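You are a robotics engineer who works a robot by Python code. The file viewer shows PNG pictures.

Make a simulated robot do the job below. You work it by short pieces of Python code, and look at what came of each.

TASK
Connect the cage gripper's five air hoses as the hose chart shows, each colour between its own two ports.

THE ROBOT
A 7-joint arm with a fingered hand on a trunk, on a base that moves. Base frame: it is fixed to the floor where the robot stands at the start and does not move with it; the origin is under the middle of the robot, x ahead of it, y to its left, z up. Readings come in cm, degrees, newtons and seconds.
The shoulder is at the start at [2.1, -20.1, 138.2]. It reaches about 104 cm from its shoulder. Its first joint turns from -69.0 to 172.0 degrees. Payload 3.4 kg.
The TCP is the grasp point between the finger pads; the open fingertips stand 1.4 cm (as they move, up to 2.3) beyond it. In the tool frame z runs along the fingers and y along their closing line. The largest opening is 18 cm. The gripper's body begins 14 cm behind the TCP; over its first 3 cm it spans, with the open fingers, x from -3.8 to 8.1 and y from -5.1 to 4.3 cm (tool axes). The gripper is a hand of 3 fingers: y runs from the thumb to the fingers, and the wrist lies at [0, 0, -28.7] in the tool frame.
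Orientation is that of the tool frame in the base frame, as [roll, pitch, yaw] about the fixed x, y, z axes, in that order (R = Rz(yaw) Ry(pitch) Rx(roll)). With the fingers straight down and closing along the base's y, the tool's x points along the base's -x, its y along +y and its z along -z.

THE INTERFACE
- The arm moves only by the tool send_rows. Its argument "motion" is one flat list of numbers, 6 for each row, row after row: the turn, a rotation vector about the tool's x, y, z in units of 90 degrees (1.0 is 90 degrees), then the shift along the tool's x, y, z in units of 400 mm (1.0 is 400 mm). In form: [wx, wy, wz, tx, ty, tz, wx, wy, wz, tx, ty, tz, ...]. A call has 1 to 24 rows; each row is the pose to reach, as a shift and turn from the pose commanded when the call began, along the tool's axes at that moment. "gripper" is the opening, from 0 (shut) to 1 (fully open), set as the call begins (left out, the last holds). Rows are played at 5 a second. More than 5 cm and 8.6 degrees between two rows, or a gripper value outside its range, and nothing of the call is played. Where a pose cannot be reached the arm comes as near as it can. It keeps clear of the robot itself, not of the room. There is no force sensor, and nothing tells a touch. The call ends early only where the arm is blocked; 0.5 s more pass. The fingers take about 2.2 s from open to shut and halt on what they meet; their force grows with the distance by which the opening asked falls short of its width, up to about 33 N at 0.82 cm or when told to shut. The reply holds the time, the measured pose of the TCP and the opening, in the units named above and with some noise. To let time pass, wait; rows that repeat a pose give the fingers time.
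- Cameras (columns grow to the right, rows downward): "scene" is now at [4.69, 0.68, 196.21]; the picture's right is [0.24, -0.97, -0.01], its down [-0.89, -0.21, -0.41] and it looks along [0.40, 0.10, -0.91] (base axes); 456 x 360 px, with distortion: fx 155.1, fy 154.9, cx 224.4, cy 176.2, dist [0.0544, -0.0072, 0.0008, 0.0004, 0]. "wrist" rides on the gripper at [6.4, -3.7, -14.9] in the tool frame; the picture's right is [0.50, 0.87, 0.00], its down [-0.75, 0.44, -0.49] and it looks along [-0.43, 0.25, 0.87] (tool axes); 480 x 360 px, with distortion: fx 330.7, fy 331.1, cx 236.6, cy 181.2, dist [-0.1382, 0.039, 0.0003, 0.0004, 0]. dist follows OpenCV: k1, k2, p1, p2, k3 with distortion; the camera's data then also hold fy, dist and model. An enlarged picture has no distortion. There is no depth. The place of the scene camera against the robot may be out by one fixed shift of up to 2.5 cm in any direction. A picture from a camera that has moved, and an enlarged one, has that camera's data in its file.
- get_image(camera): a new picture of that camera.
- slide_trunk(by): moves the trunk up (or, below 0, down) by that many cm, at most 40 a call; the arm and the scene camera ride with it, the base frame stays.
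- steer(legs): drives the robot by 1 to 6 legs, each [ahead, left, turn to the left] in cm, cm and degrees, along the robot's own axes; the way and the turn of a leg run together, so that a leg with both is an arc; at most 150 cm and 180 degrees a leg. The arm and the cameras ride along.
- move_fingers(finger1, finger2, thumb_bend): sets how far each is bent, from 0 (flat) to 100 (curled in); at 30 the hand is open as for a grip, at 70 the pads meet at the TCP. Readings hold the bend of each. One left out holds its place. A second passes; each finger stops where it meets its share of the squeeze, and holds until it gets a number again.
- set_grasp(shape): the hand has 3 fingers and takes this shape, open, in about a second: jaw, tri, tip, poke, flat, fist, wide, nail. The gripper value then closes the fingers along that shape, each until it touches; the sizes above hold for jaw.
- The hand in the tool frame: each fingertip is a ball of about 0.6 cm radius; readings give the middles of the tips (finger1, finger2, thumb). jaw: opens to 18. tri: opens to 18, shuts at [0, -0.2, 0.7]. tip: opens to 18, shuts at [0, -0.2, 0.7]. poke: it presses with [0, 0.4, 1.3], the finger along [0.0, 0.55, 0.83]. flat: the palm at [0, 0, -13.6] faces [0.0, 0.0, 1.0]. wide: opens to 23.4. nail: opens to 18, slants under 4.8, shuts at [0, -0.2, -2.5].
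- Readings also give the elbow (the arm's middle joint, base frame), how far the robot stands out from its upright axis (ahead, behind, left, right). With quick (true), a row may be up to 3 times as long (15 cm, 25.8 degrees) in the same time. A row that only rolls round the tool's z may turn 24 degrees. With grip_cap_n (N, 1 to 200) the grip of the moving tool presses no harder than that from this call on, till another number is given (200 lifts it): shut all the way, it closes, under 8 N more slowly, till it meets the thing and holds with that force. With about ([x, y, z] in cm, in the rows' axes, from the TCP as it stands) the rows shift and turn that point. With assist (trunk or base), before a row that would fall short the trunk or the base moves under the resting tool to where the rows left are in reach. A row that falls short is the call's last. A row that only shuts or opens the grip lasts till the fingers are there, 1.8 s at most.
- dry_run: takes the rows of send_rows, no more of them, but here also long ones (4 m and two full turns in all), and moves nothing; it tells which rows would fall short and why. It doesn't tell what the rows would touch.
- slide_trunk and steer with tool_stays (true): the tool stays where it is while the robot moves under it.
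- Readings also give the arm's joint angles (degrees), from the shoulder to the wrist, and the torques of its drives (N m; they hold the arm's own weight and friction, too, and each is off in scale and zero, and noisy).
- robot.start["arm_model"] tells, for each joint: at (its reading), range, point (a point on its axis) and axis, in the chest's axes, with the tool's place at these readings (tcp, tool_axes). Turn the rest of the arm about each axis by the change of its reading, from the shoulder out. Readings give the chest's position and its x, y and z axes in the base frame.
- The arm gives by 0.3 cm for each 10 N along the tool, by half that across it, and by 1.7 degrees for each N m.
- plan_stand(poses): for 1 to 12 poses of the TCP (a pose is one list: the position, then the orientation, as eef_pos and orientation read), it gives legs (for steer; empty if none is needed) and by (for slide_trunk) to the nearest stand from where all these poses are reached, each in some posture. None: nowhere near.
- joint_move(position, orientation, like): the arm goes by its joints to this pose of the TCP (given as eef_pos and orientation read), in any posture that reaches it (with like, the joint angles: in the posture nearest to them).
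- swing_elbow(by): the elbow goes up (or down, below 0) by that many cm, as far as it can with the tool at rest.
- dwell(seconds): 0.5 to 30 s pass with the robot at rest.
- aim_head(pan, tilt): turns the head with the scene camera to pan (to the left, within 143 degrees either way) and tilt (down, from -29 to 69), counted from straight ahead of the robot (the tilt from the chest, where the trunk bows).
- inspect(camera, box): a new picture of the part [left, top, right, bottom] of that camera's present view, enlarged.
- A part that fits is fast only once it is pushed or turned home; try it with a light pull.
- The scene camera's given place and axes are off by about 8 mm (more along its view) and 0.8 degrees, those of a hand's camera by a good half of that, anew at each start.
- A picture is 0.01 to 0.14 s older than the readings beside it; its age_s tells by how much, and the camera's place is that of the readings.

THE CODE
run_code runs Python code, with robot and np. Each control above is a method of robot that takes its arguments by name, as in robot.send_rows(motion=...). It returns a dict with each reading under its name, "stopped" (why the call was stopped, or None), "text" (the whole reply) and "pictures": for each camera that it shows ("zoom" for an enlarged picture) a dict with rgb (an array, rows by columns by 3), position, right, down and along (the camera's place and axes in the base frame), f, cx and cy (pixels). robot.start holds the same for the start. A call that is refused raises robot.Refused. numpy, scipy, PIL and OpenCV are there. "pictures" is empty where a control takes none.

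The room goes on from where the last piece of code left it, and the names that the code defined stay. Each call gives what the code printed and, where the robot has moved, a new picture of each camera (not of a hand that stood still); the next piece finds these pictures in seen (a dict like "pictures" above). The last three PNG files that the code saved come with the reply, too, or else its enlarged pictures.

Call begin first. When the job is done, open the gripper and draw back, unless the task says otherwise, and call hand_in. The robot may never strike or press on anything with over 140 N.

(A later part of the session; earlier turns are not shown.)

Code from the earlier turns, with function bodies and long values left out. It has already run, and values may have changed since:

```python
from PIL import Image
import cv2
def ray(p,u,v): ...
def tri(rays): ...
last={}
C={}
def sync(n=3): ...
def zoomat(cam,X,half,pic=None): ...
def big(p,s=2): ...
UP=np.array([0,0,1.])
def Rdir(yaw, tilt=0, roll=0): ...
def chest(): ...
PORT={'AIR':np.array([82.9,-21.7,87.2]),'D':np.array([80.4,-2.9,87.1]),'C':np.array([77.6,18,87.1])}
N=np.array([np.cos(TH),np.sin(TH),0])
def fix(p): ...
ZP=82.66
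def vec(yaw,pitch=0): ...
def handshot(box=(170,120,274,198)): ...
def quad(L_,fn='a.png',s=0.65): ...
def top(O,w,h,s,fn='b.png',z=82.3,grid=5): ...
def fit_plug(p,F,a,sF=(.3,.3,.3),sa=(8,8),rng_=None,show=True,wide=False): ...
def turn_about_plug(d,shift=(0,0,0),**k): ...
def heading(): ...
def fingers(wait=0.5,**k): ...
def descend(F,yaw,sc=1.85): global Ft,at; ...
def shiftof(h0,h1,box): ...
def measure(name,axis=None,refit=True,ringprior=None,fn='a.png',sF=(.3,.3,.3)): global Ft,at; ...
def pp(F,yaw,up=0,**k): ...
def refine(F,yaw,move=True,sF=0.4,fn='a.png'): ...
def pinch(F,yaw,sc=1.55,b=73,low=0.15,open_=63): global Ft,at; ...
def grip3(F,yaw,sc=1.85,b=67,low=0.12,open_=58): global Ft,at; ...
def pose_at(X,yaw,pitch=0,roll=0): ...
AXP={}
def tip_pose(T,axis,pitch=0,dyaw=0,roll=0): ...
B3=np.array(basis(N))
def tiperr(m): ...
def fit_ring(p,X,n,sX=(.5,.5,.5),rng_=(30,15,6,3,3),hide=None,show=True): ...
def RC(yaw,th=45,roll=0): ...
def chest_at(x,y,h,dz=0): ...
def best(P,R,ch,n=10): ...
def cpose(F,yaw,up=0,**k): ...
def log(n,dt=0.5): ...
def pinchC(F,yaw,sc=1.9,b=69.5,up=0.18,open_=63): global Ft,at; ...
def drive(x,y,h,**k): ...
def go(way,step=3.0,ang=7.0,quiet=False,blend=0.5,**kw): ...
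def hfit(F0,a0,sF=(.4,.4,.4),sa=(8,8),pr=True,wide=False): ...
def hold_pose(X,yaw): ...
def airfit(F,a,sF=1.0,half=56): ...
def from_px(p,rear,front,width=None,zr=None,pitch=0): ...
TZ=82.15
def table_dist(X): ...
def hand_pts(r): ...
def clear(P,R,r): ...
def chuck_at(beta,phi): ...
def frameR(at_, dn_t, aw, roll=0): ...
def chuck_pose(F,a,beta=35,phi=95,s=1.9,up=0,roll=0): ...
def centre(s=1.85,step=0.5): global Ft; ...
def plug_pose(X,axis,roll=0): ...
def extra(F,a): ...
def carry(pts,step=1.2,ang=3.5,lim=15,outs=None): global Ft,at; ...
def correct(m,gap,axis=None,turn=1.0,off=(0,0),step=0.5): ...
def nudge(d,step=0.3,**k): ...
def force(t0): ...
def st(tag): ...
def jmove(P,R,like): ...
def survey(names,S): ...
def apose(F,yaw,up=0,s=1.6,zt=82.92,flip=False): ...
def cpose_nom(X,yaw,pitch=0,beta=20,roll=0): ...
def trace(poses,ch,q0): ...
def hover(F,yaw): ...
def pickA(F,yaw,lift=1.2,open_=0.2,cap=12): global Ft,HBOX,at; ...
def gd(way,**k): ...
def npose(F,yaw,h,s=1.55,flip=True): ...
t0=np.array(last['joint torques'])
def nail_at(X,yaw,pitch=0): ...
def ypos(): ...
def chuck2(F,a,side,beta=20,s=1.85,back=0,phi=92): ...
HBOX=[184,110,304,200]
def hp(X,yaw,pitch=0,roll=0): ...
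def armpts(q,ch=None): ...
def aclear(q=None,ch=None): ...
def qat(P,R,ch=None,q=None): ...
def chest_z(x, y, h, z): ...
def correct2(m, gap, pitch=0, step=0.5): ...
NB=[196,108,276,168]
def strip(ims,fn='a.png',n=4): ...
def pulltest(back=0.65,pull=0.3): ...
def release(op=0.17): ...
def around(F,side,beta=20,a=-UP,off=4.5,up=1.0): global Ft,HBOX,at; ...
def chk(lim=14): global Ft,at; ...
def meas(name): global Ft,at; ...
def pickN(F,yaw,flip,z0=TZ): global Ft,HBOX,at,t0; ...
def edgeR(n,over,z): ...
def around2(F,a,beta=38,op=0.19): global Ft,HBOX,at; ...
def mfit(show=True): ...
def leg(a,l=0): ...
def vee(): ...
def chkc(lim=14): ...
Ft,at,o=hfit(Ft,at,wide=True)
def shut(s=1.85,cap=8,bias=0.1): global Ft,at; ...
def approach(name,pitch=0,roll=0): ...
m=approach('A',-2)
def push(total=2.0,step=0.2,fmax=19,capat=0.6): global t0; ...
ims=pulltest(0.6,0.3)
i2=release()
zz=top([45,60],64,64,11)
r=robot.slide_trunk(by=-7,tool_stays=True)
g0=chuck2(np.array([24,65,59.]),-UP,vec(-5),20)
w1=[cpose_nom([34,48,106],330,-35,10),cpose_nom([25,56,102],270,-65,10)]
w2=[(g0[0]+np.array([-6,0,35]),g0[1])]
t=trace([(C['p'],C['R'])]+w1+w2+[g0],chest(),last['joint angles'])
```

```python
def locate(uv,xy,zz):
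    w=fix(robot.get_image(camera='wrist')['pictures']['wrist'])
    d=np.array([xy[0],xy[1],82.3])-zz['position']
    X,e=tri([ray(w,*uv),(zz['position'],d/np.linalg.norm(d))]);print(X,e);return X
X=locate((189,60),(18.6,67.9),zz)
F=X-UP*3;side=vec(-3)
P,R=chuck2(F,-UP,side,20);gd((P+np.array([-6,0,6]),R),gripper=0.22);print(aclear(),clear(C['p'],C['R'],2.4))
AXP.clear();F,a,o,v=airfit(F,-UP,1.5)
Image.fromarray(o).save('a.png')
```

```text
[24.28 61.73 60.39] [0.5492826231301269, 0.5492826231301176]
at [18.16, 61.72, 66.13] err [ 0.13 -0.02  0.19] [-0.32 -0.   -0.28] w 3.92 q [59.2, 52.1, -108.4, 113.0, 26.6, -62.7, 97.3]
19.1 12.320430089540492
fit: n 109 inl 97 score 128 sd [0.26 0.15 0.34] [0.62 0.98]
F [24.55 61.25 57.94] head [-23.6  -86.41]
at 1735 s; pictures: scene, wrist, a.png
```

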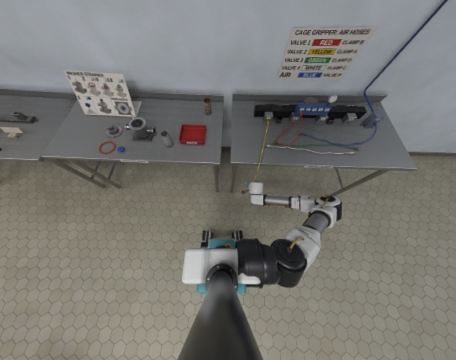

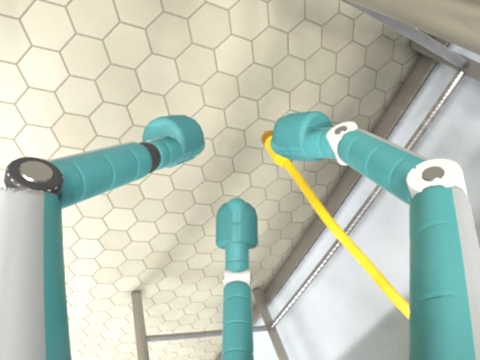

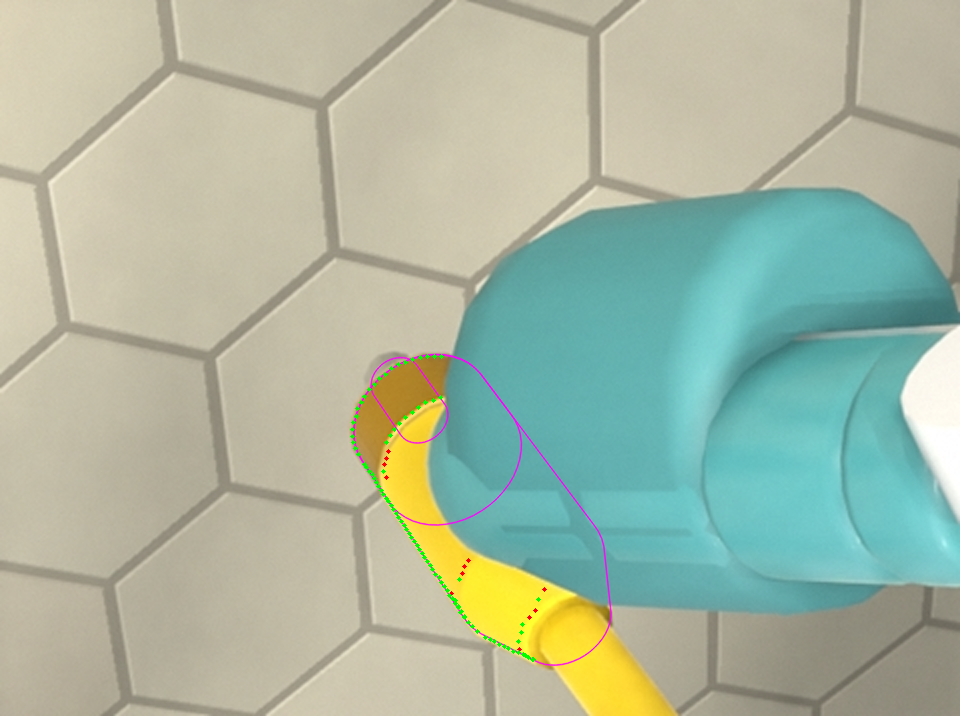

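```python
outs=around(F,side,beta=18)
outs.append(shut());quad(outs)
```

```text
clear 8.5 10.5
fit: n 191 inl 179 score 215 sd [0.03 0.02 0.04] [0.16 0.24]
F [24.92 61.06 57.49] head [-10.38 -89.94]
  score 231 Ft [-0.21  0.75  3.08] at [ 0.01 -0.31  0.95] head [-46.25 -89.76] | s [2.38 2.43 1.21] left [ 2.48 -2.11  0.28] up [-0.17 -0.24 -3.9 ] tips [ 2.26  1.28  0.74 -2.34  1.3   0.72 -0.01 -2.59  0.73]
[-0.22  1.32  0.57]
  score 237 Ft [-0.05 -0.59  2.52] at [ 0.   -0.3   0.95] head [-43.27 -89.51] | s [2.26 2.29 1.1 ] left [ 2.29 -2.31  0.09] up [ 1.29  1.22 -2.44] tips [ 2.26  1.28  0.74 -2.34  1.3   0.72 -0.01 -2.59  0.73]
   t 1745.4 [68.0, 67.0, 68.0] [[0.88, 0.62, 0.68], [-1.07, 0.6, 0.68], [-0.01, -0.97, 0.65]]
   t 1748.0 [68.0, 68.0, 67.0] [[1.02, 0.55, 0.7], [-1.02, 0.65, 0.71], [-0.01, -0.97, 0.65]]
score 116 [-0.11 -0.41  2.49] [-0.02 -0.29  0.96]
   V: fingers 0.45 thumb -1.07  spread 1.52 width 2.04 beta 17
at 1748 s; pictures: scene, wrist, a.png
```

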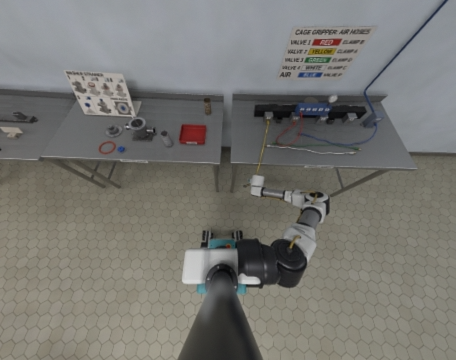

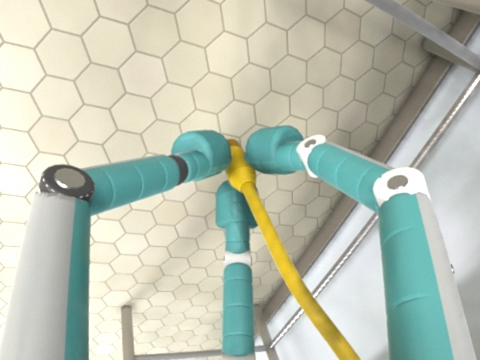

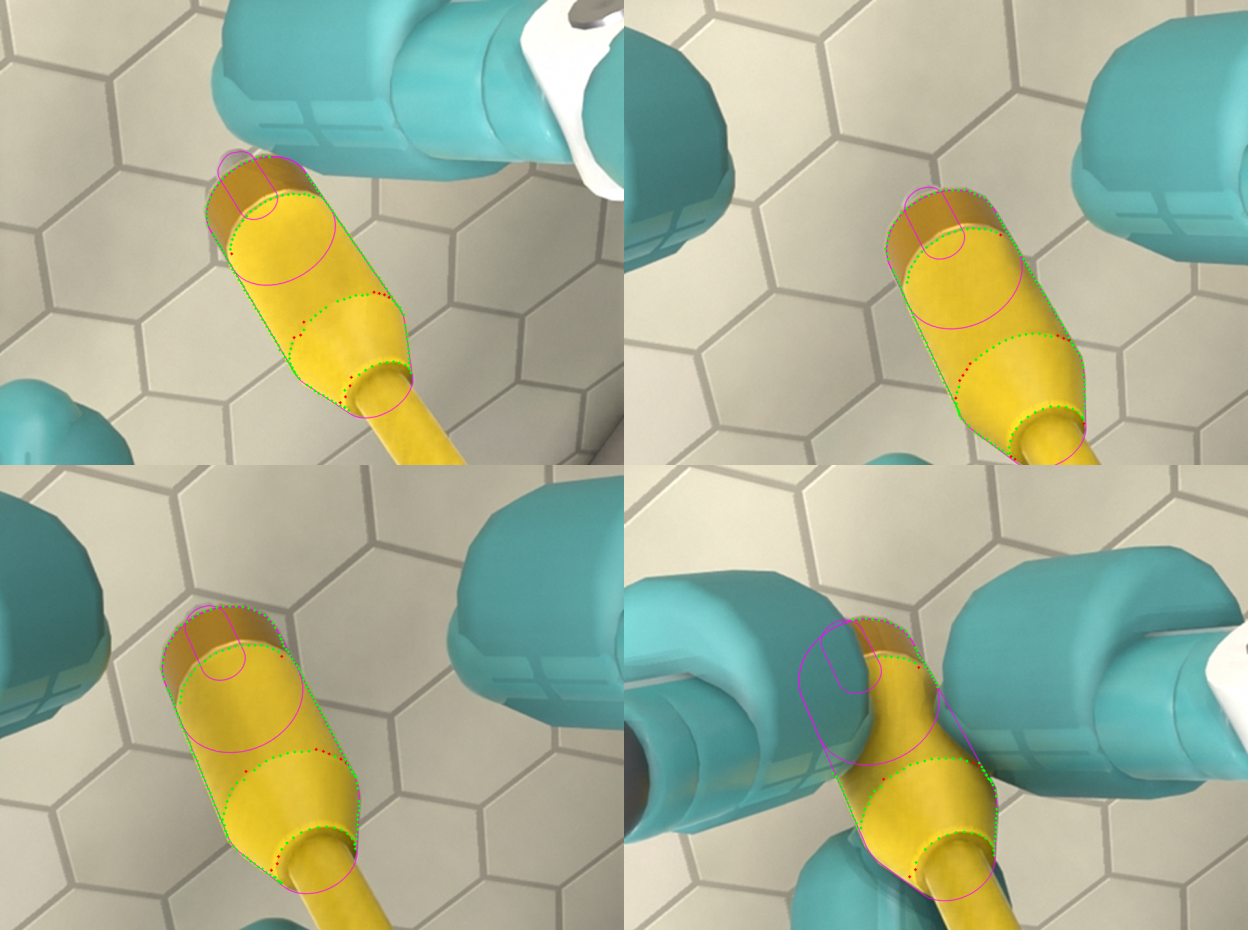

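```python
def regrip(beta=12,bias=0.25,side_=None):
    global Ft,at
    Fw=C['p']+C['R']@Ft
    robot.send_rows(motion=[0]*6,gripper=0.2);robot.dwell(seconds=3);log(1);AXP.clear()
    Ft,at,o=hfit(Ft,C['R'].T@-UP,wide=True);Fw=C['p']+C['R']@Ft;aw=C['R']@at
    go(chuck2(Fw,aw,side if side_ is None else side_,beta),step=0.5,ang=3,quiet=True);robot.dwell(seconds=1)
    Ft,at,o=hfit(C['R'].T@(Fw-C['p']),C['R'].T@aw,wide=True)
    return [o,shut(bias=bias)]
outs=regrip();quad(outs)
```

```text
t 1753.4 [62.0, 62.0, 63.0] [[2.15, 1.22, 0.74], [-2.04, 1.18, 0.71], [-0.02, -2.41, 0.76]]
  score 144 Ft [ 0.04 -0.41  2.02] at [-0.09 -0.23  0.97] head [-49.33 -82.72] | s [1.79 1.45 0.76] left [ 1.93 -2.24 -0.07] up [ 1.35  1.19 -2.24] tips [ 2.15  1.22  0.74 -2.04  1.18  0.71 -0.02 -2.41  0.76]
  score 195 Ft [ 0.18 -0.77  2.99] at [ 0.07 -0.3   0.95] head [-121.26  -88.24] | s [2.6  2.92 1.64] left [ 2.14 -2.03 -0.04] up [ 1.25  1.12 -2.25] tips [ 2.15  1.22  0.74 -2.04  1.18  0.71 -0.02 -2.41  0.76]
   t 1760.0 [68.0, 68.0, 67.0] [[0.89, 0.59, 0.74], [-0.92, 0.49, 0.66], [-0.02, -1.08, 0.75]]
score 131 [ 0.15 -0.47  2.61] [ 0.07 -0.24  0.97]
   V: fingers 0.53 thumb -1.03  spread 1.56 width 1.81 beta 14
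at 1763 s; pictures: scene, wrist, a.png
```

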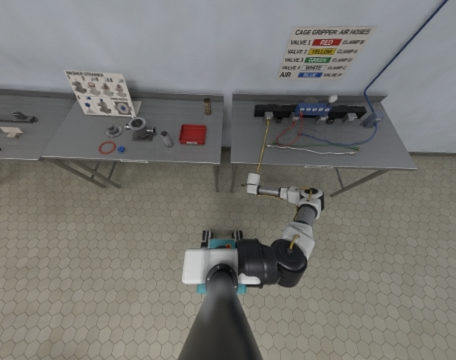

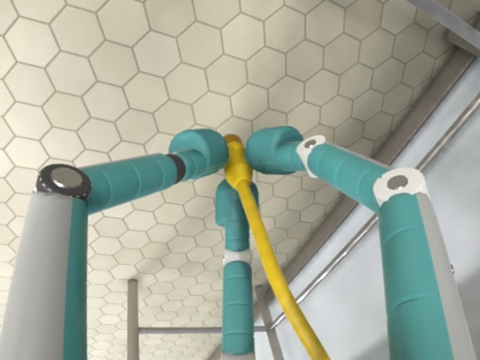

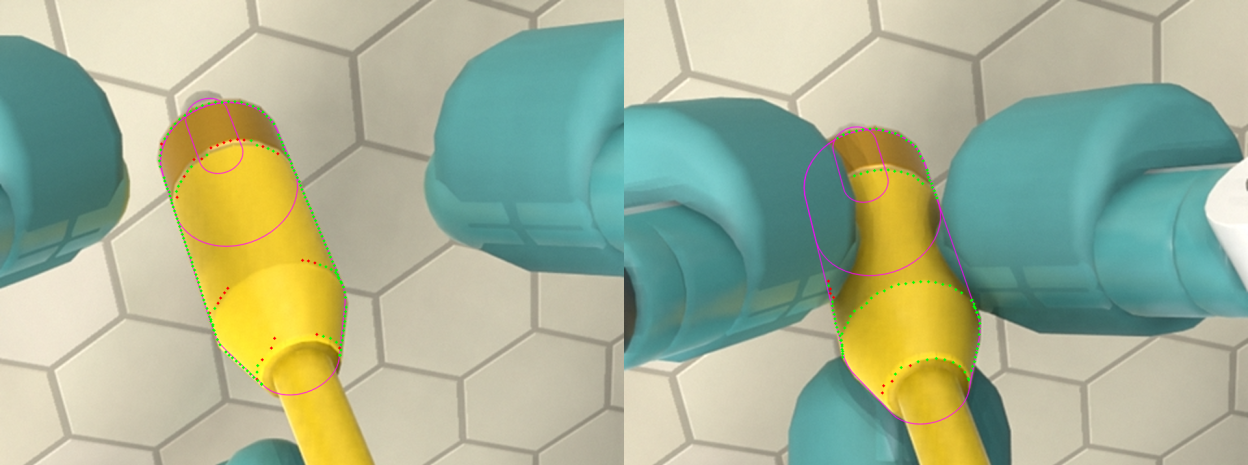

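```python
outs=[]
w1=[hp([19,62,68],180,-82),hp([16,62,84],195,-72)]
w2=[hp([21,59,97],240,-58),hp([30,52,105],280,-44)]
t=trace([(C['p'],C['R'])]+w1+w2,chest(),last['joint angles']);print(t,[aclear(q) for q in t[1]])
gd(w1,step=1.2,ang=4,quiet=True);chkc()
gd(w2,step=1.2,ang=4);chkc()
drive(-20,50,10,tool_stays=True);print(last['joint angles'])
w3=[hp([43,41,108],320,-28,-10),hp([56,32,104],355,-12,-25)]
t=trace([(C['p'],C['R'])]+w3+[hp(PORT['2'],8.2,0,-30)],chest(),last['joint angles']);print(t,[aclear(q) for q in t[1]])
gd(w3,step=1.2,ang=4);chkc()
quad(outs);zz=top([55,45],64,54,12)
```

```text
(13, [[47, 42, -89, 92, 33, -64, 77], [52, 49, -82, 109, 51, -80, 74], [82, 53, -93, 120, 81, -89, 62], [109, 42, -109, 107, 99, -98, 11], [116, 41, -116, 106, 85, -102, -33]]) [9.2, 15.9, 29.6, 40.0, 42.7]
  score 133 Ft [ 0.22 -0.49  2.59] at [ 0.1  -0.24  0.97] head [-169.06  -71.89] | s [1.98 2.21 1.66] left [ 0.99 -0.78 -0.33] up [ 0.38  0.71 -0.96] tips [ 0.89  0.59  0.74 -0.92  0.49  0.66 -0.02 -1.08  0.75]
   V: fingers 0.55 thumb -1.01  spread 1.56 width 1.81 beta 15
at [29.61, 53.72, 107.14] err [-0.04 -0.04  0.18] [ 0.08 -0.16  0.17] w 1.25 q [118.0, 40.5, -116.7, 106.5, 86.0, -102.1, -31.7]
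  score 119 Ft [ 0.16 -0.47  2.59] at [ 0.06 -0.23  0.97] head [-78.73 -44.43] | s [2.   2.16 1.74] left [-0.83  0.97 -0.02] up [-0.64 -0.46  1.08] tips [ 0.89  0.59  0.74 -0.92  0.49  0.66  0.04 -1.12  0.65]
   V: fingers 0.55 thumb -1.08  spread 1.63 width 1.81 beta 14
base [-20.54, 50.56, 10.2] None tcp [29.74, 54.07, 106.97]
[115.7, 10.9, -104.1, 108.0, 106.1, -106.9, 0.1]
(13, [[123, 9, -113, 108, 111, -98, -3], [122, 28, -121, 126, 72, -100, -48], [76, 62, -94, 123, 7, -77, -109], [60, 47, -82, 72, -26, -32, -100]]) [44.2, 39.9, 24.2, 7.8]
at [53.34, 32.28, 104.62] err [-0.12 -0.01 -0.05] [ 0.27  0.18 -0.37] w 1.3 q [106.8, 56.6, -132.0, 123.7, 10.6, -73.7, -90.9]
  score 126 Ft [ 0.15 -0.34  2.56] at [ 0.05 -0.11  0.99] head [ -7.84 -18.42] | s [1.93 2.04 1.75] left [-1.03  0.65  0.58] up [-0.25 -0.88  1.  ] tips [ 0.87  0.54  0.68 -0.92  0.4   0.64 -0.05 -1.29  0.7 ]
   V: fingers 0.59 thumb -1.15  spread 1.74 width 1.79 beta 7
at 1795 s; pictures: scene, wrist, a.png, b.png
```

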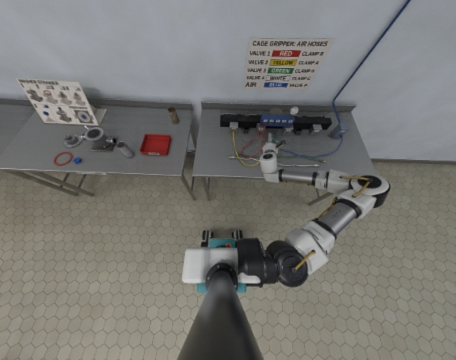

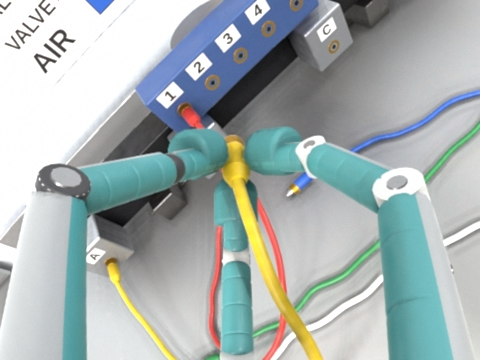

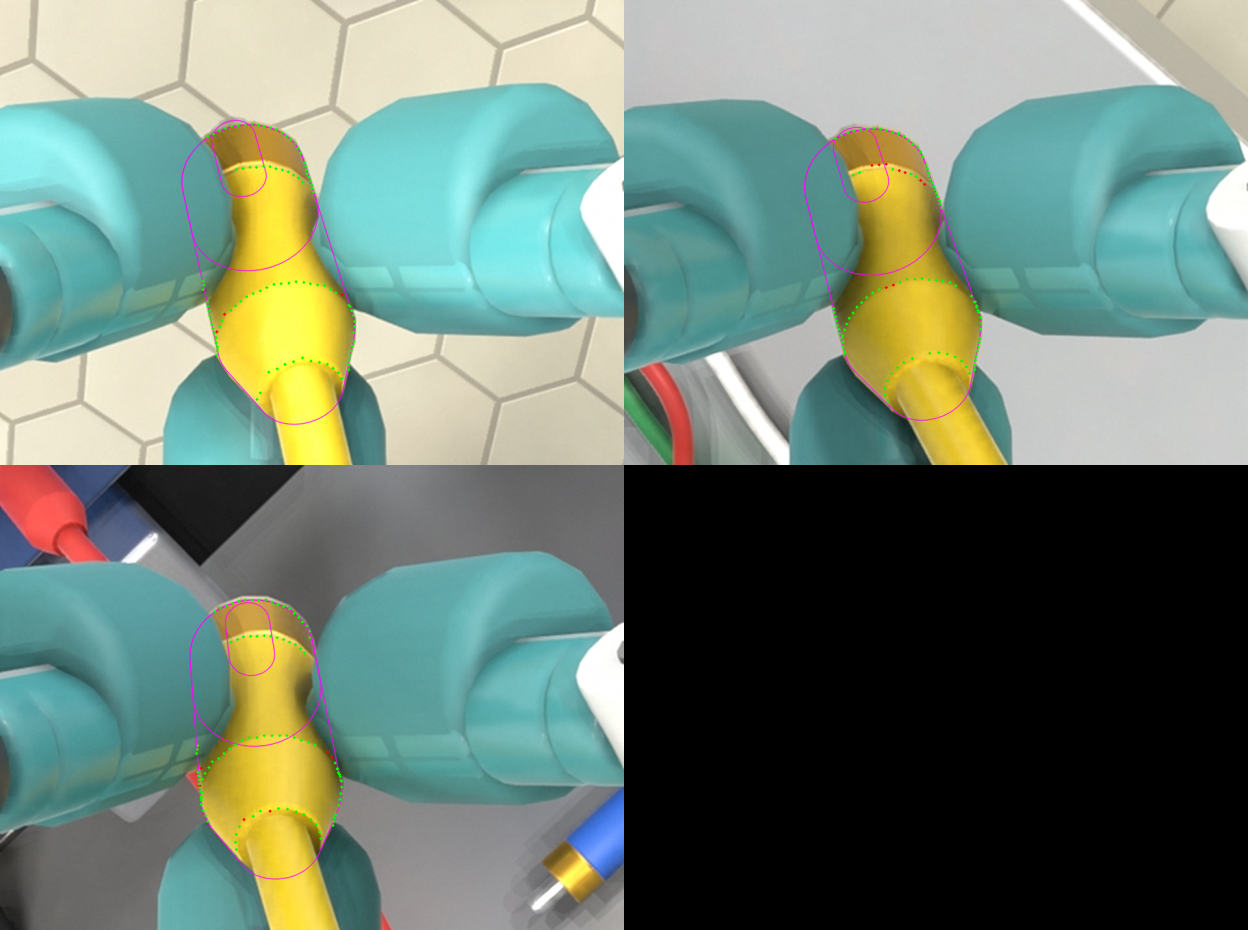

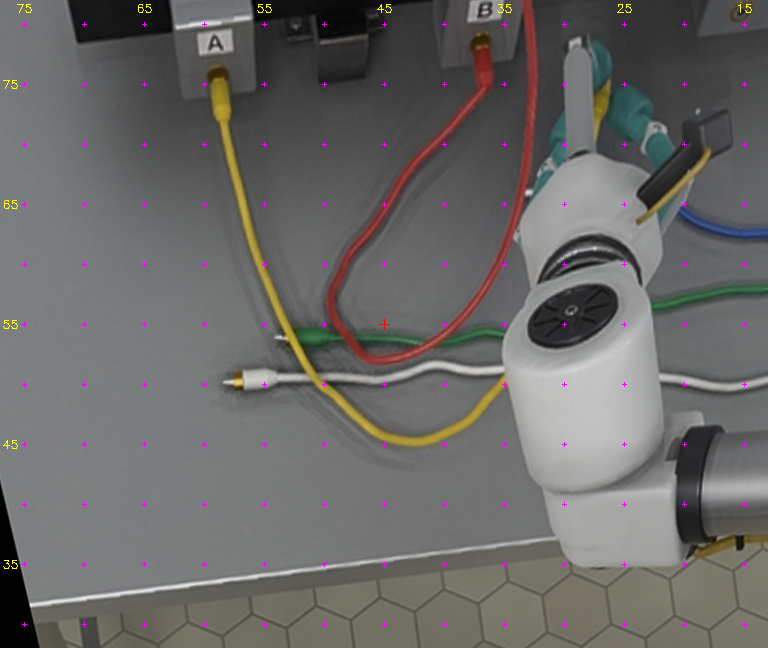

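```python
outs=[];m=approach('2',0,-30)
zz=top([60,42],54,44,14)
```

```text
arm clear 8.8
  score 108 Ft [ 0.06 -0.27  2.7 ] at [ 0.01 -0.12  0.99] head [10.13 -2.97] | s [2.1  2.15 2.  ] left [-1.06  0.66  0.55] up [ 0.02 -0.9   0.99] tips [ 0.96  0.48  0.66 -0.99  0.43  0.63  0.04 -1.16  0.58]
   V: fingers 0.48 thumb -1.13  spread 1.61 width 1.95 beta 7
fit: n 100 inl 88 score 107 sd [0.02 0.01 0.05] [0.25 0.18]
  plug moved in hand [ 0.    0.01 -0.01] [0.18 0.82 0.09] tips [[0.97, 0.52, 0.7], [-0.99, 0.43, 0.63], [0.04, -1.16, 0.58]]
ring: n 144 inl 144 med 0.27 sd [0.01 0.01 0.04]
  port - collar (ahead,left,up): ring [ 6.73 -0.3  -0.99]  by map [ 6.71 -0.19 -0.77]  plug dir (left,up) deg [ 1.36 -3.41]  port seen at [74.98 31.85 95.39]
fit: n 104 inl 89 score 106 sd [0.02 0.01 0.05] [0.2  0.18]
  plug moved in hand [-0.04 -0.08 -0.06] [-1.22 -0.46 -0.04] tips [[0.97, 0.52, 0.7], [-0.99, 0.38, 0.63], [0.11, -1.16, 0.66]]
ring: n 144 inl 144 med 0.25 sd [0.01 0.01 0.03]
  port - collar (ahead,left,up): ring [ 5.06  0.04 -0.2 ]  by map [ 4.98  0.11 -0.02]  plug dir (left,up) deg [ 1.14 -0.34]  port seen at [75.04 31.9  95.43]
fit: n 101 inl 91 score 107 sd [0.02 0.01 0.05] [0.22 0.18]
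  plug moved in hand [-0.01  0.02 -0.04] [-0.49  0.5   0.05] tips [[0.97, 0.52, 0.7], [-0.99, 0.38, 0.63], [0.11, -1.16, 0.66]]
ring: n 143 inl 143 med 0.25 sd [0.01 0.01 0.03]
  port - collar (ahead,left,up): ring [ 3.69 -0.02  0.17]  by map [3.67 0.02 0.37]  plug dir (left,up) deg [ 0.49 -0.67]  port seen at [74.97 31.92 95.41]
fit: n 97 inl 86 score 102 sd [0.02 0.01 0.05] [0.27 0.18]
  plug moved in hand [0.07 0.06 0.06] [1.92 1.28 0.1 ] tips [[0.97, 0.52, 0.7], [-0.92, 0.51, 0.77], [0.11, -1.16, 0.66]]
ring: n 122 inl 121 med 0.26 sd [0.01 0.01 0.04]
  port - collar (ahead,left,up): ring [ 3.45  0.08 -0.05]  by map [3.39 0.09 0.13]  plug dir (left,up) deg [-2.31  0.11]  port seen at [75.01 31.96 95.42]
[ 2.53  0.11 -0.06] 5.3 [76.7, 48.5, -117.6, 74.5, -40.5, -46.9, -65.9]
at 1806 s; pictures: scene, wrist, a.png, b.png
```

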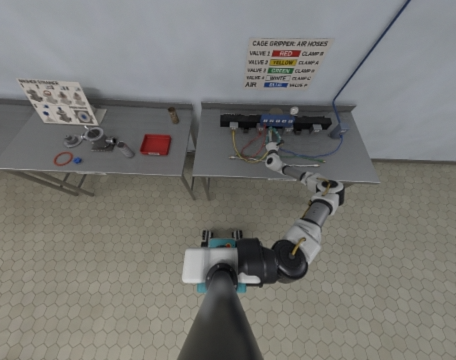

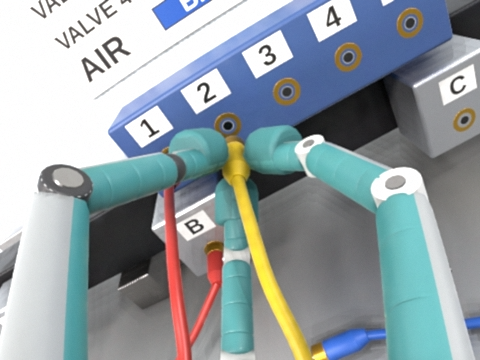

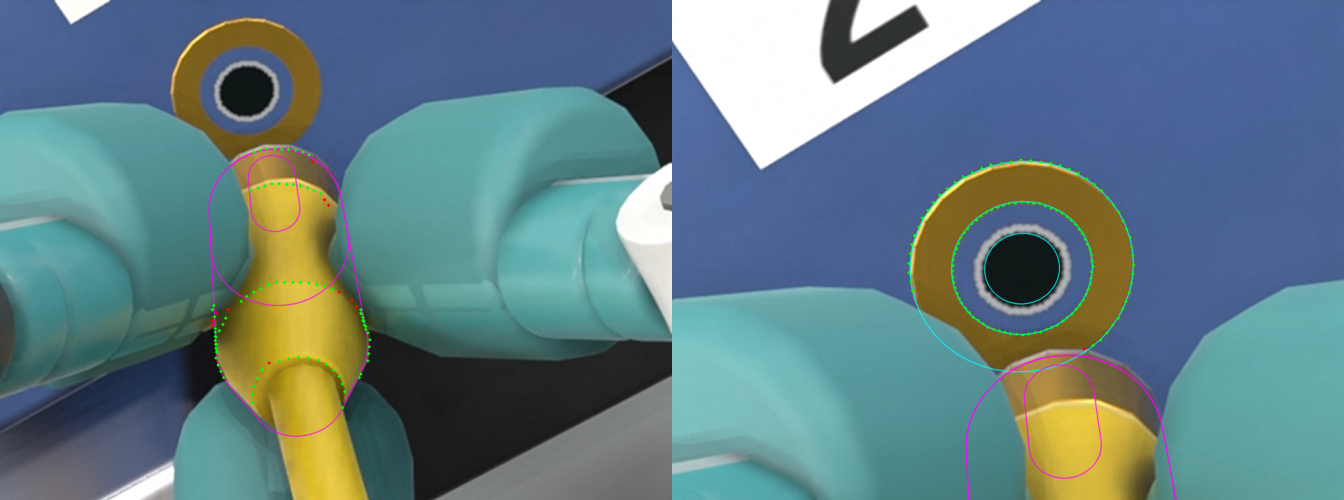

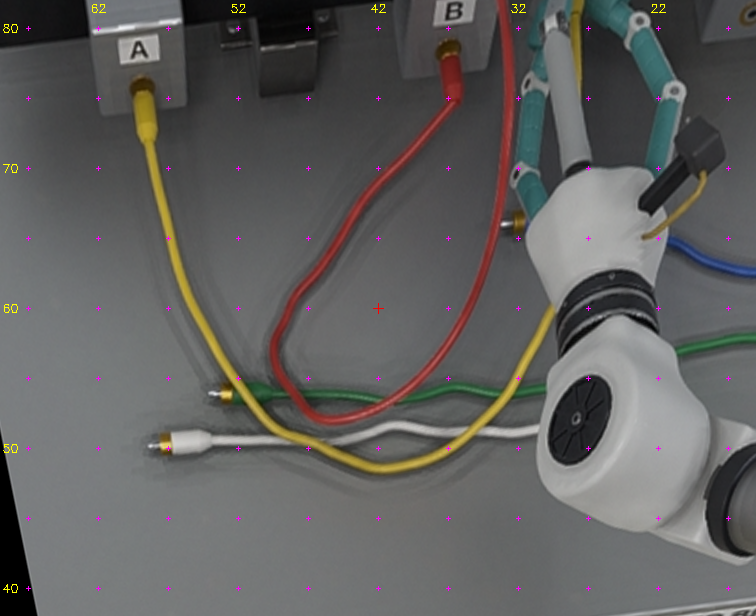

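```python
correct2(m,1.45,0)
s,ims=push(2.0);strip(ims,'b.png')
```

```text
0.20 [ 1.4  0.4 -0.1] lag [-0.13  0.06 -0.01] [ 1.   0.5  0.7 -0.9  0.5  0.8  0.  -1.2  0.6]
0.40 [ 0.2 -0.1  0.1] lag [-0.   -0.07 -0.05] [ 1.   0.5  0.7 -0.9  0.5  0.8  0.  -1.2  0.6]
0.60 [ 0.9  0.  -0. ] lag [-0.02 -0.08 -0.03] [ 1.   0.5  0.7 -0.9  0.4  0.7 -0.  -1.1  0.6]
0.80 [ 4.2  0.2 -0.1] lag [0.02 0.1  0.  ] [ 1.   0.5  0.7 -0.9  0.5  0.7 -0.  -1.3  0.7]
1.00 [4.8 0.7 0.3] lag [-0.2   0.09 -0.01] [ 1.   0.5  0.7 -0.9  0.5  0.7 -0.  -1.3  0.7]
1.20 [ 7.7  0.5 -0.2] lag [-0.34  0.04 -0.01] [ 1.   0.5  0.7 -0.9  0.5  0.7 -0.  -1.3  0.7]
1.40 [8.3 0.3 0.1] lag [-0.38  0.02 -0.05] [ 0.9  0.4  0.6 -0.9  0.4  0.6 -0.  -1.3  0.7]
1.60 [11.3 -0.1 -0. ] lag [-0.41  0.06 -0.01] [ 0.9  0.6  0.7 -0.9  0.4  0.6  0.  -1.   0.6]
1.80 [13.7  0.2  0.2] lag [-0.65  0.02 -0.09] [ 0.9  0.5  0.6 -0.9  0.4  0.6  0.  -1.   0.6]
2.00 [12.5  0.3 -0.8] lag [-0.39  0.22 -0.01] [ 0.9  0.6  0.8 -0.9  0.5  0.6  0.  -1.2  0.6]
at 1822 s; pictures: scene, wrist, b.png
```

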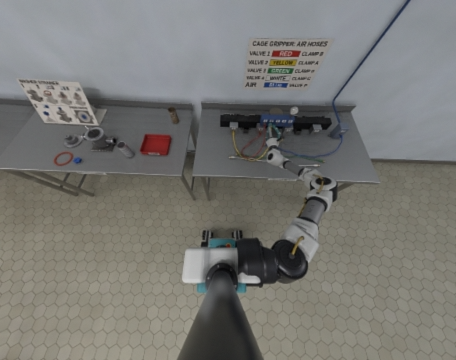

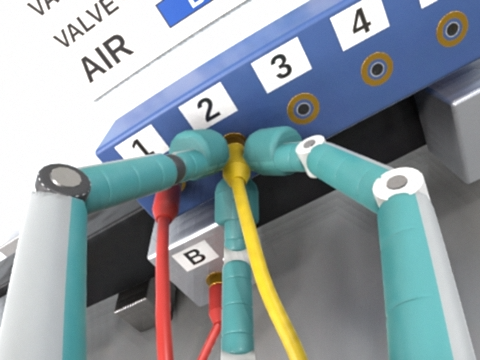

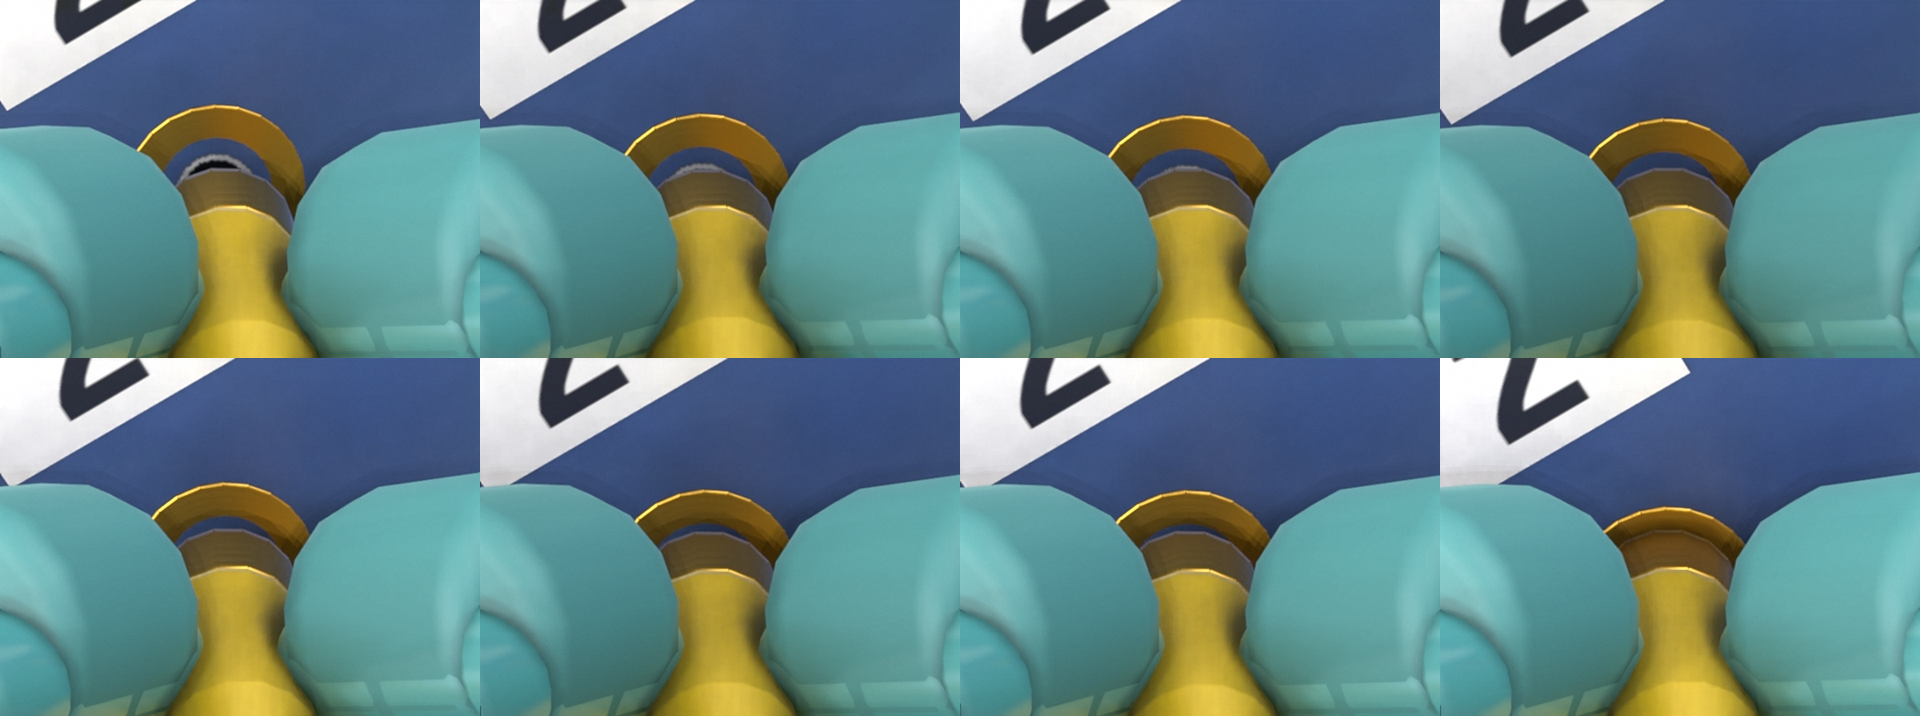

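```python
nudge([0.2,0,0]);st('extra')
ims=pulltest(0.65,0.3)
def release2(op=0.15):
    robot.send_rows(motion=[0]*6,gripper=op);robot.dwell(seconds=0.5);i0=handshot(HBOX)['rgb']
    yw=C['R'][:,1]
    gd([(C['p']-N*1.5-yw*0.3,C['R']),(C['p']-N*4-yw*0.8,C['R'])],step=0.5,quiet=True)
    gd((C['p']-N*2+UP*3-yw*1.0,C['R']),step=0.5,quiet=True);robot.dwell(seconds=0.5);i1=robot.get_image(camera='wrist')['pictures']['wrist']['rgb']
    gd((C['p']-N*2+UP*7,C['R']),step=1.0,quiet=True);AXP.clear();return [i0,i1]
i2=release2();strip(ims+[cv2.resize(i,(480,358)) for i in i2],'a.png')
```

```text
extra [15.49  0.57 -1.28] lag [-0.54  0.21  0.01] [[0.96, 0.52, 0.64], [-0.77, 0.49, 0.64], [0.0, -1.18, 0.65]]
neutral [0.92 1.58 0.3 ] lag [-0.09  0.08 -0.03] [[0.89, 0.55, 0.66], [-0.68, 0.41, 0.65], [-0.02, -1.26, 0.63]]
pull [-5.3   1.8   1.57] lag [0.29 0.13 0.09] [[0.89, 0.55, 0.66], [-0.8, 0.49, 0.67], [0.02, -1.09, 0.6]]
neutral [ 0.62 -0.38  0.17] lag [0.03 0.11 0.08] [[0.89, 0.55, 0.66], [-0.96, 0.44, 0.65], [-0.03, -1.24, 0.5]]
at 1836 s; pictures: scene, wrist, a.png
```

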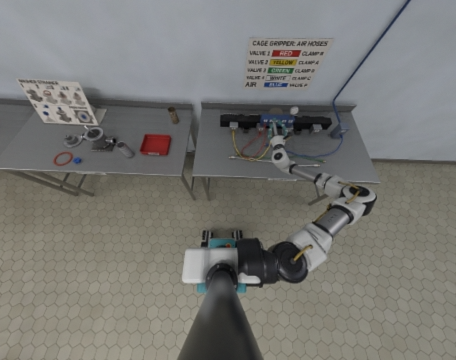

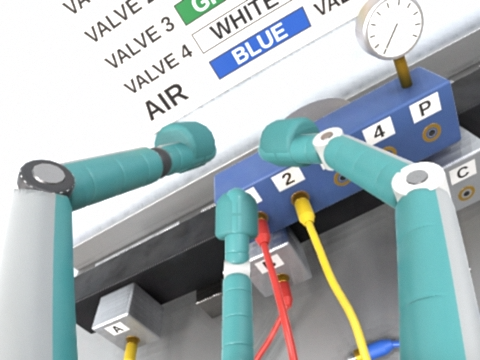

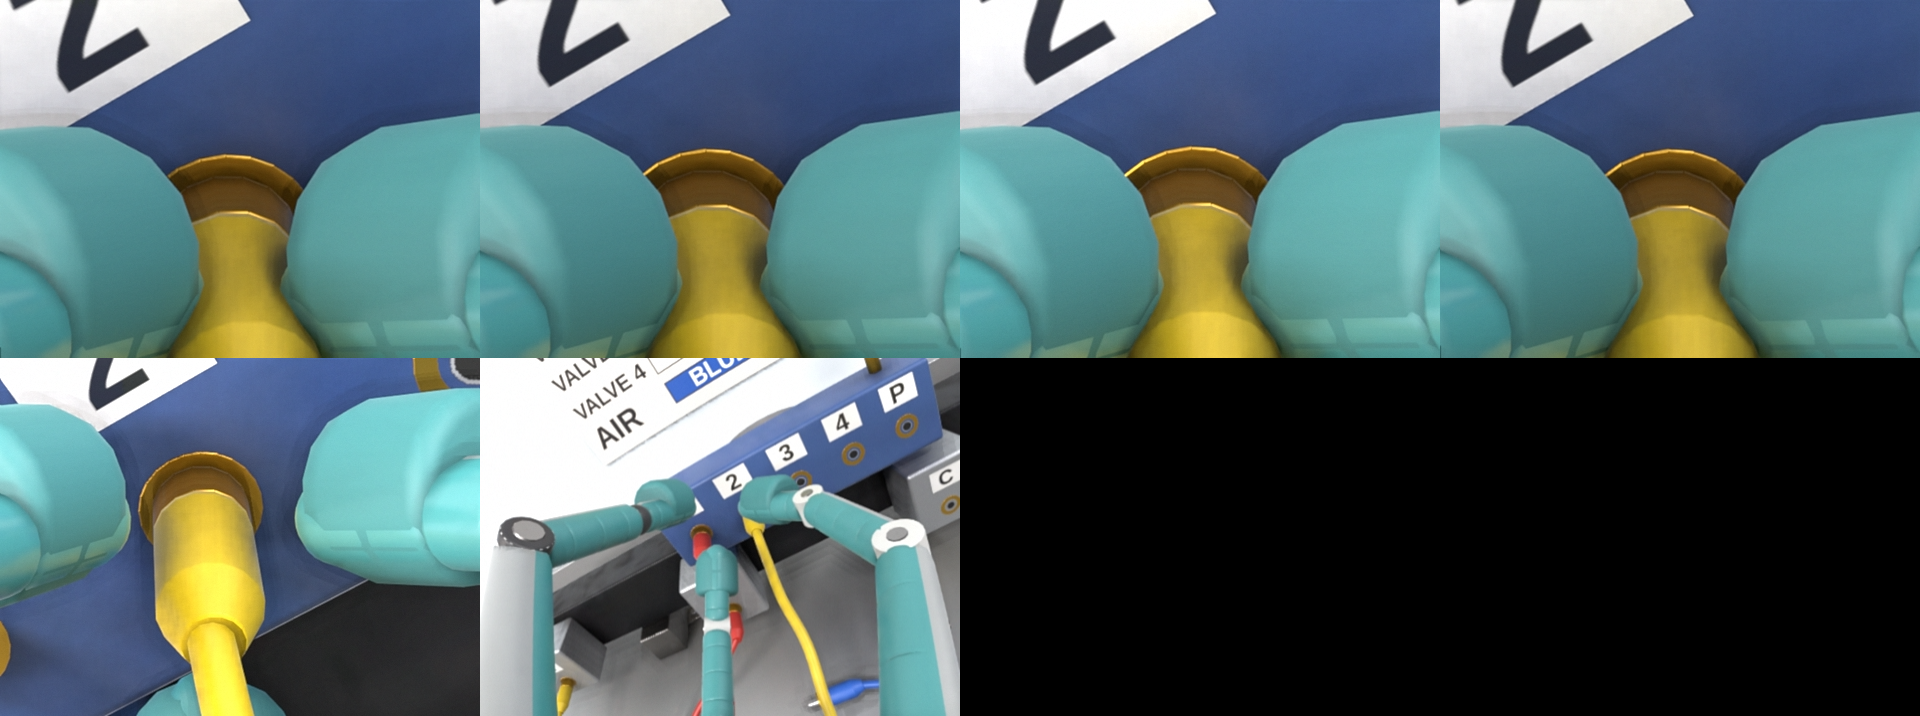

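```python
gd((C['p']-N*6+UP*3,C['R']),quiet=True)
w1=[cpose_nom([48,26,106],330,-40,10),(np.array([40,26,100.]),Rdir(200+180,0))]
gd(w1)
drive(-2,6,8);print(last['joint angles'],last['chest position'])
robot.set_grasp(shape='nail');robot.send_rows(motion=[0]*6,gripper=0.2)
F=np.array([58.6,-11.2,ZP]);yaw=-95
gd(npose(F,yaw,TZ+16,flip=False));gd(npose(F,yaw,TZ+7,flip=False));print(aclear())
zz=top([62,5],110,60,9)
F,yaw=refine(F,yaw,move=False,sF=0.8)
```

```text
at [40.14, 25.67, 100.2] err [ 0.14 -0.33  0.2 ] [-0.26  0.12  0.2 ] w 2.84 q [94.2, 63.0, -87.7, 109.2, 92.3, -94.2, -53.8]
base [-1.77, 5.5, 8.0] None tcp [57.89, -21.59, 99.92]
[94.0, 63.3, -87.7, 109.0, 92.2, -94.0, -54.4] [-0.31, 5.85, 125.69]
at [59.4, -10.09, 95.6] err [ 0.12 -0.39 -0.05] [ 0.31  0.07 -0.3 ] w 3.5 q [91.5, 50.7, -90.1, 107.1, 89.5, -89.5, 69.9]
at [59.15, -9.76, 86.52] err [-0.13 -0.06 -0.13] [ 0.32  0.17 -0.3 ] w 3.5 q [84.3, 49.6, -94.3, 105.4, 82.4, -81.5, 69.9]
28.5
fit: n 173 inl 165 score 204 sd [0.   0.01 0.02] [0.12 0.34]
F [ 58.21 -11.25  82.67] yaw -94.3 change [-0.39 -0.05  0.01] 0.7
at 1856 s; pictures: scene, wrist, b.png, a.png
```

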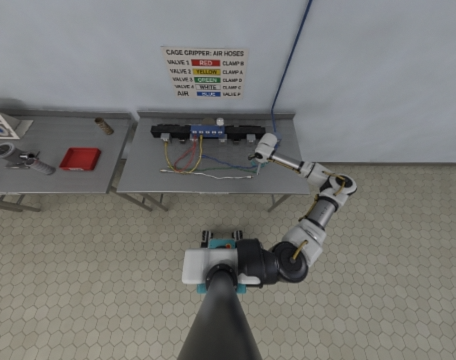

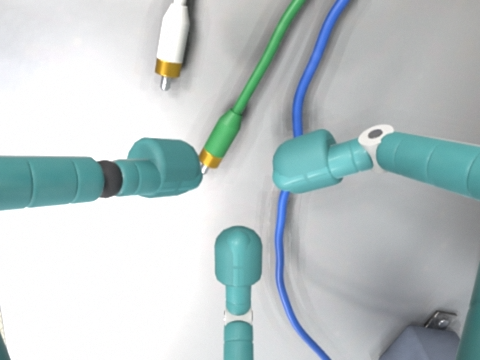

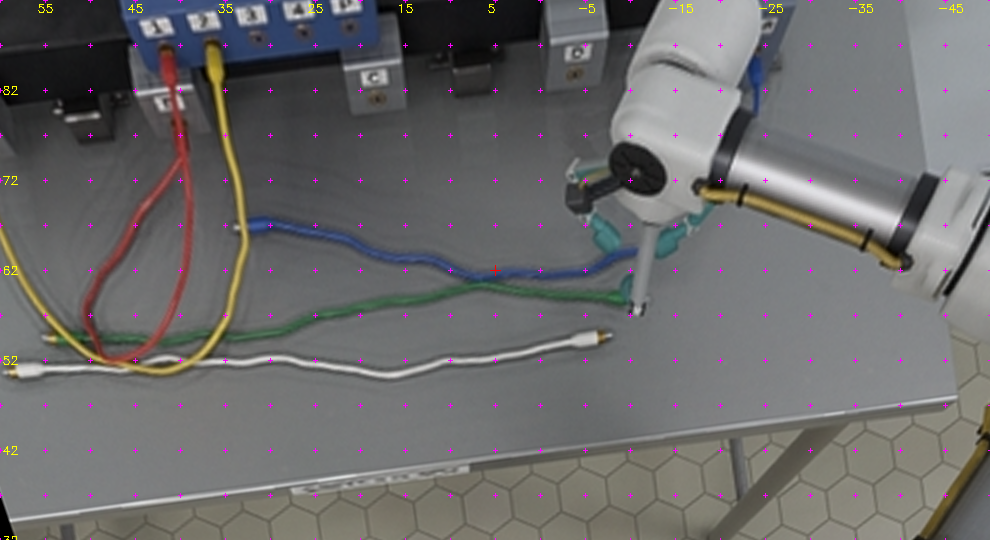

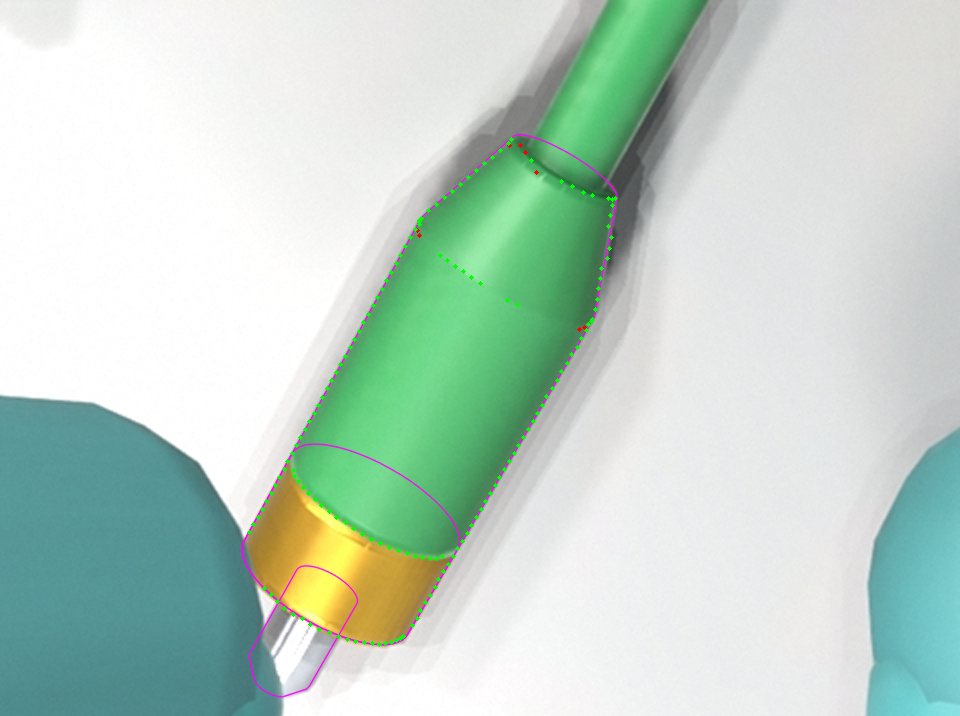

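```python
pickN(F,yaw,False,z0=82.0)
outs=[]
gd((C['p']+np.array([0,1,9]),C['R']),step=0.8,quiet=True);chk(8)
z0=zoomat('scene',C['p']+[0,5,0],36);quad([outs[0],big(z0)],'b.png')
```

```text
score 220 Ft [-1.71 -0.76 -1.3 ] at [-1.    0.   -0.02] head [-94.23   0.91] | s [ 3.8  -0.4   1.63] left [ 1.95  1.97 -1.57] up [1.22 1.06 1.19] tips [ 2.12  1.18 -2.46 -2.08  1.21 -2.37 -0.06 -2.34 -2.46]
F [ 58.09 -11.44  82.79]
h 1.00 [ 0.35 -0.75 -0.52] lag [-0.14  0.06 -0.03] [[2.12, 1.18, -2.46], [-2.08, 1.21, -2.37], [-0.06, -2.34, -2.46]]
h 0.85 [-0.12 -0.13 -0.18] lag [-0.04 -0.01 -0.02] [[2.12, 1.18, -2.46], [-2.08, 1.21, -2.37], [-0.06, -2.34, -2.46]]
h 0.72 [ 0.71 -0.15 -2.18] lag [-0.12 -0.06 -0.01] [[2.12, 1.18, -2.46], [-2.08, 1.21, -2.37], [-0.06, -2.34, -2.46]]
h 0.60 [-0.13 -0.16 -2.97] lag [-0.12  0.08  0.13] [[2.12, 1.18, -2.46], [-2.11, 1.2, -2.51], [-0.06, -2.34, -2.46]]
h 0.50 [ 0.76  0.34 -5.36] lag [-0.11  0.08  0.26] [[2.12, 1.18, -2.46], [-2.11, 1.2, -2.51], [-0.06, -2.34, -2.46]]
  score 218 Ft [-1.56 -0.45 -2.54] at [-1.    0.   -0.01] head [-94.26   0.82] | s [ 3.68 -0.55  1.51] left [ 1.63  1.64 -1.89] up [-0.02 -0.04 -0.06] tips [ 2.12  1.18 -2.46 -2.11  1.2  -2.51 -0.06 -2.34 -2.46]
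   t 1866.1 [72.0, 73.0, 48.0] [[1.06, 0.69, -2.53], [-1.01, 0.61, -2.63], [-0.06, -1.64, -2.56]]
   t 1866.6 [72.0, 73.0, 48.0] [[1.26, 0.58, -2.48], [-1.01, 0.61, -2.63], [-0.06, -1.64, -2.56]]
  score 141 Ft [-1.64 -0.39 -2.78] at [-1.    0.03 -0.02] head [-92.8   1. ] | s [2.88 0.6  1.61] left [ 1.04  1.01 -1.21] up [-0.25 -0.14 -0.19] tips [ 1.26  0.58 -2.48 -1.01  0.61 -2.63 -0.06 -1.64 -2.56]
   t 1869.2 [73.0, 73.0, 48.0] [[1.12, 0.55, -2.64], [-0.89, 0.56, -2.55], [0.01, -1.46, -2.53]]
  score 131 Ft [-1.66 -0.36 -2.75] at [-1.    0.04 -0.  ] head [-92.01   0.08] | s [2.74 0.74 1.72] left [ 1.02  0.95 -1.04] up [-0.11 -0.2  -0.22] tips [ 1.12  0.55 -2.64 -0.89  0.56 -2.55  0.01 -1.46 -2.53]
  score 136 Ft [-1.99 -0.24 -2.34] at [-1.    0.05 -0.06] head [-91.6    3.47] | s [3.03 1.05 2.04] left [ 0.93  0.81 -1.13] up [0.4  0.18 0.31] tips [ 1.1   0.55 -2.57 -0.89  0.52 -2.46  0.01 -1.46 -2.53]
at 1873 s; pictures: scene, wrist, a.png, b.png
```

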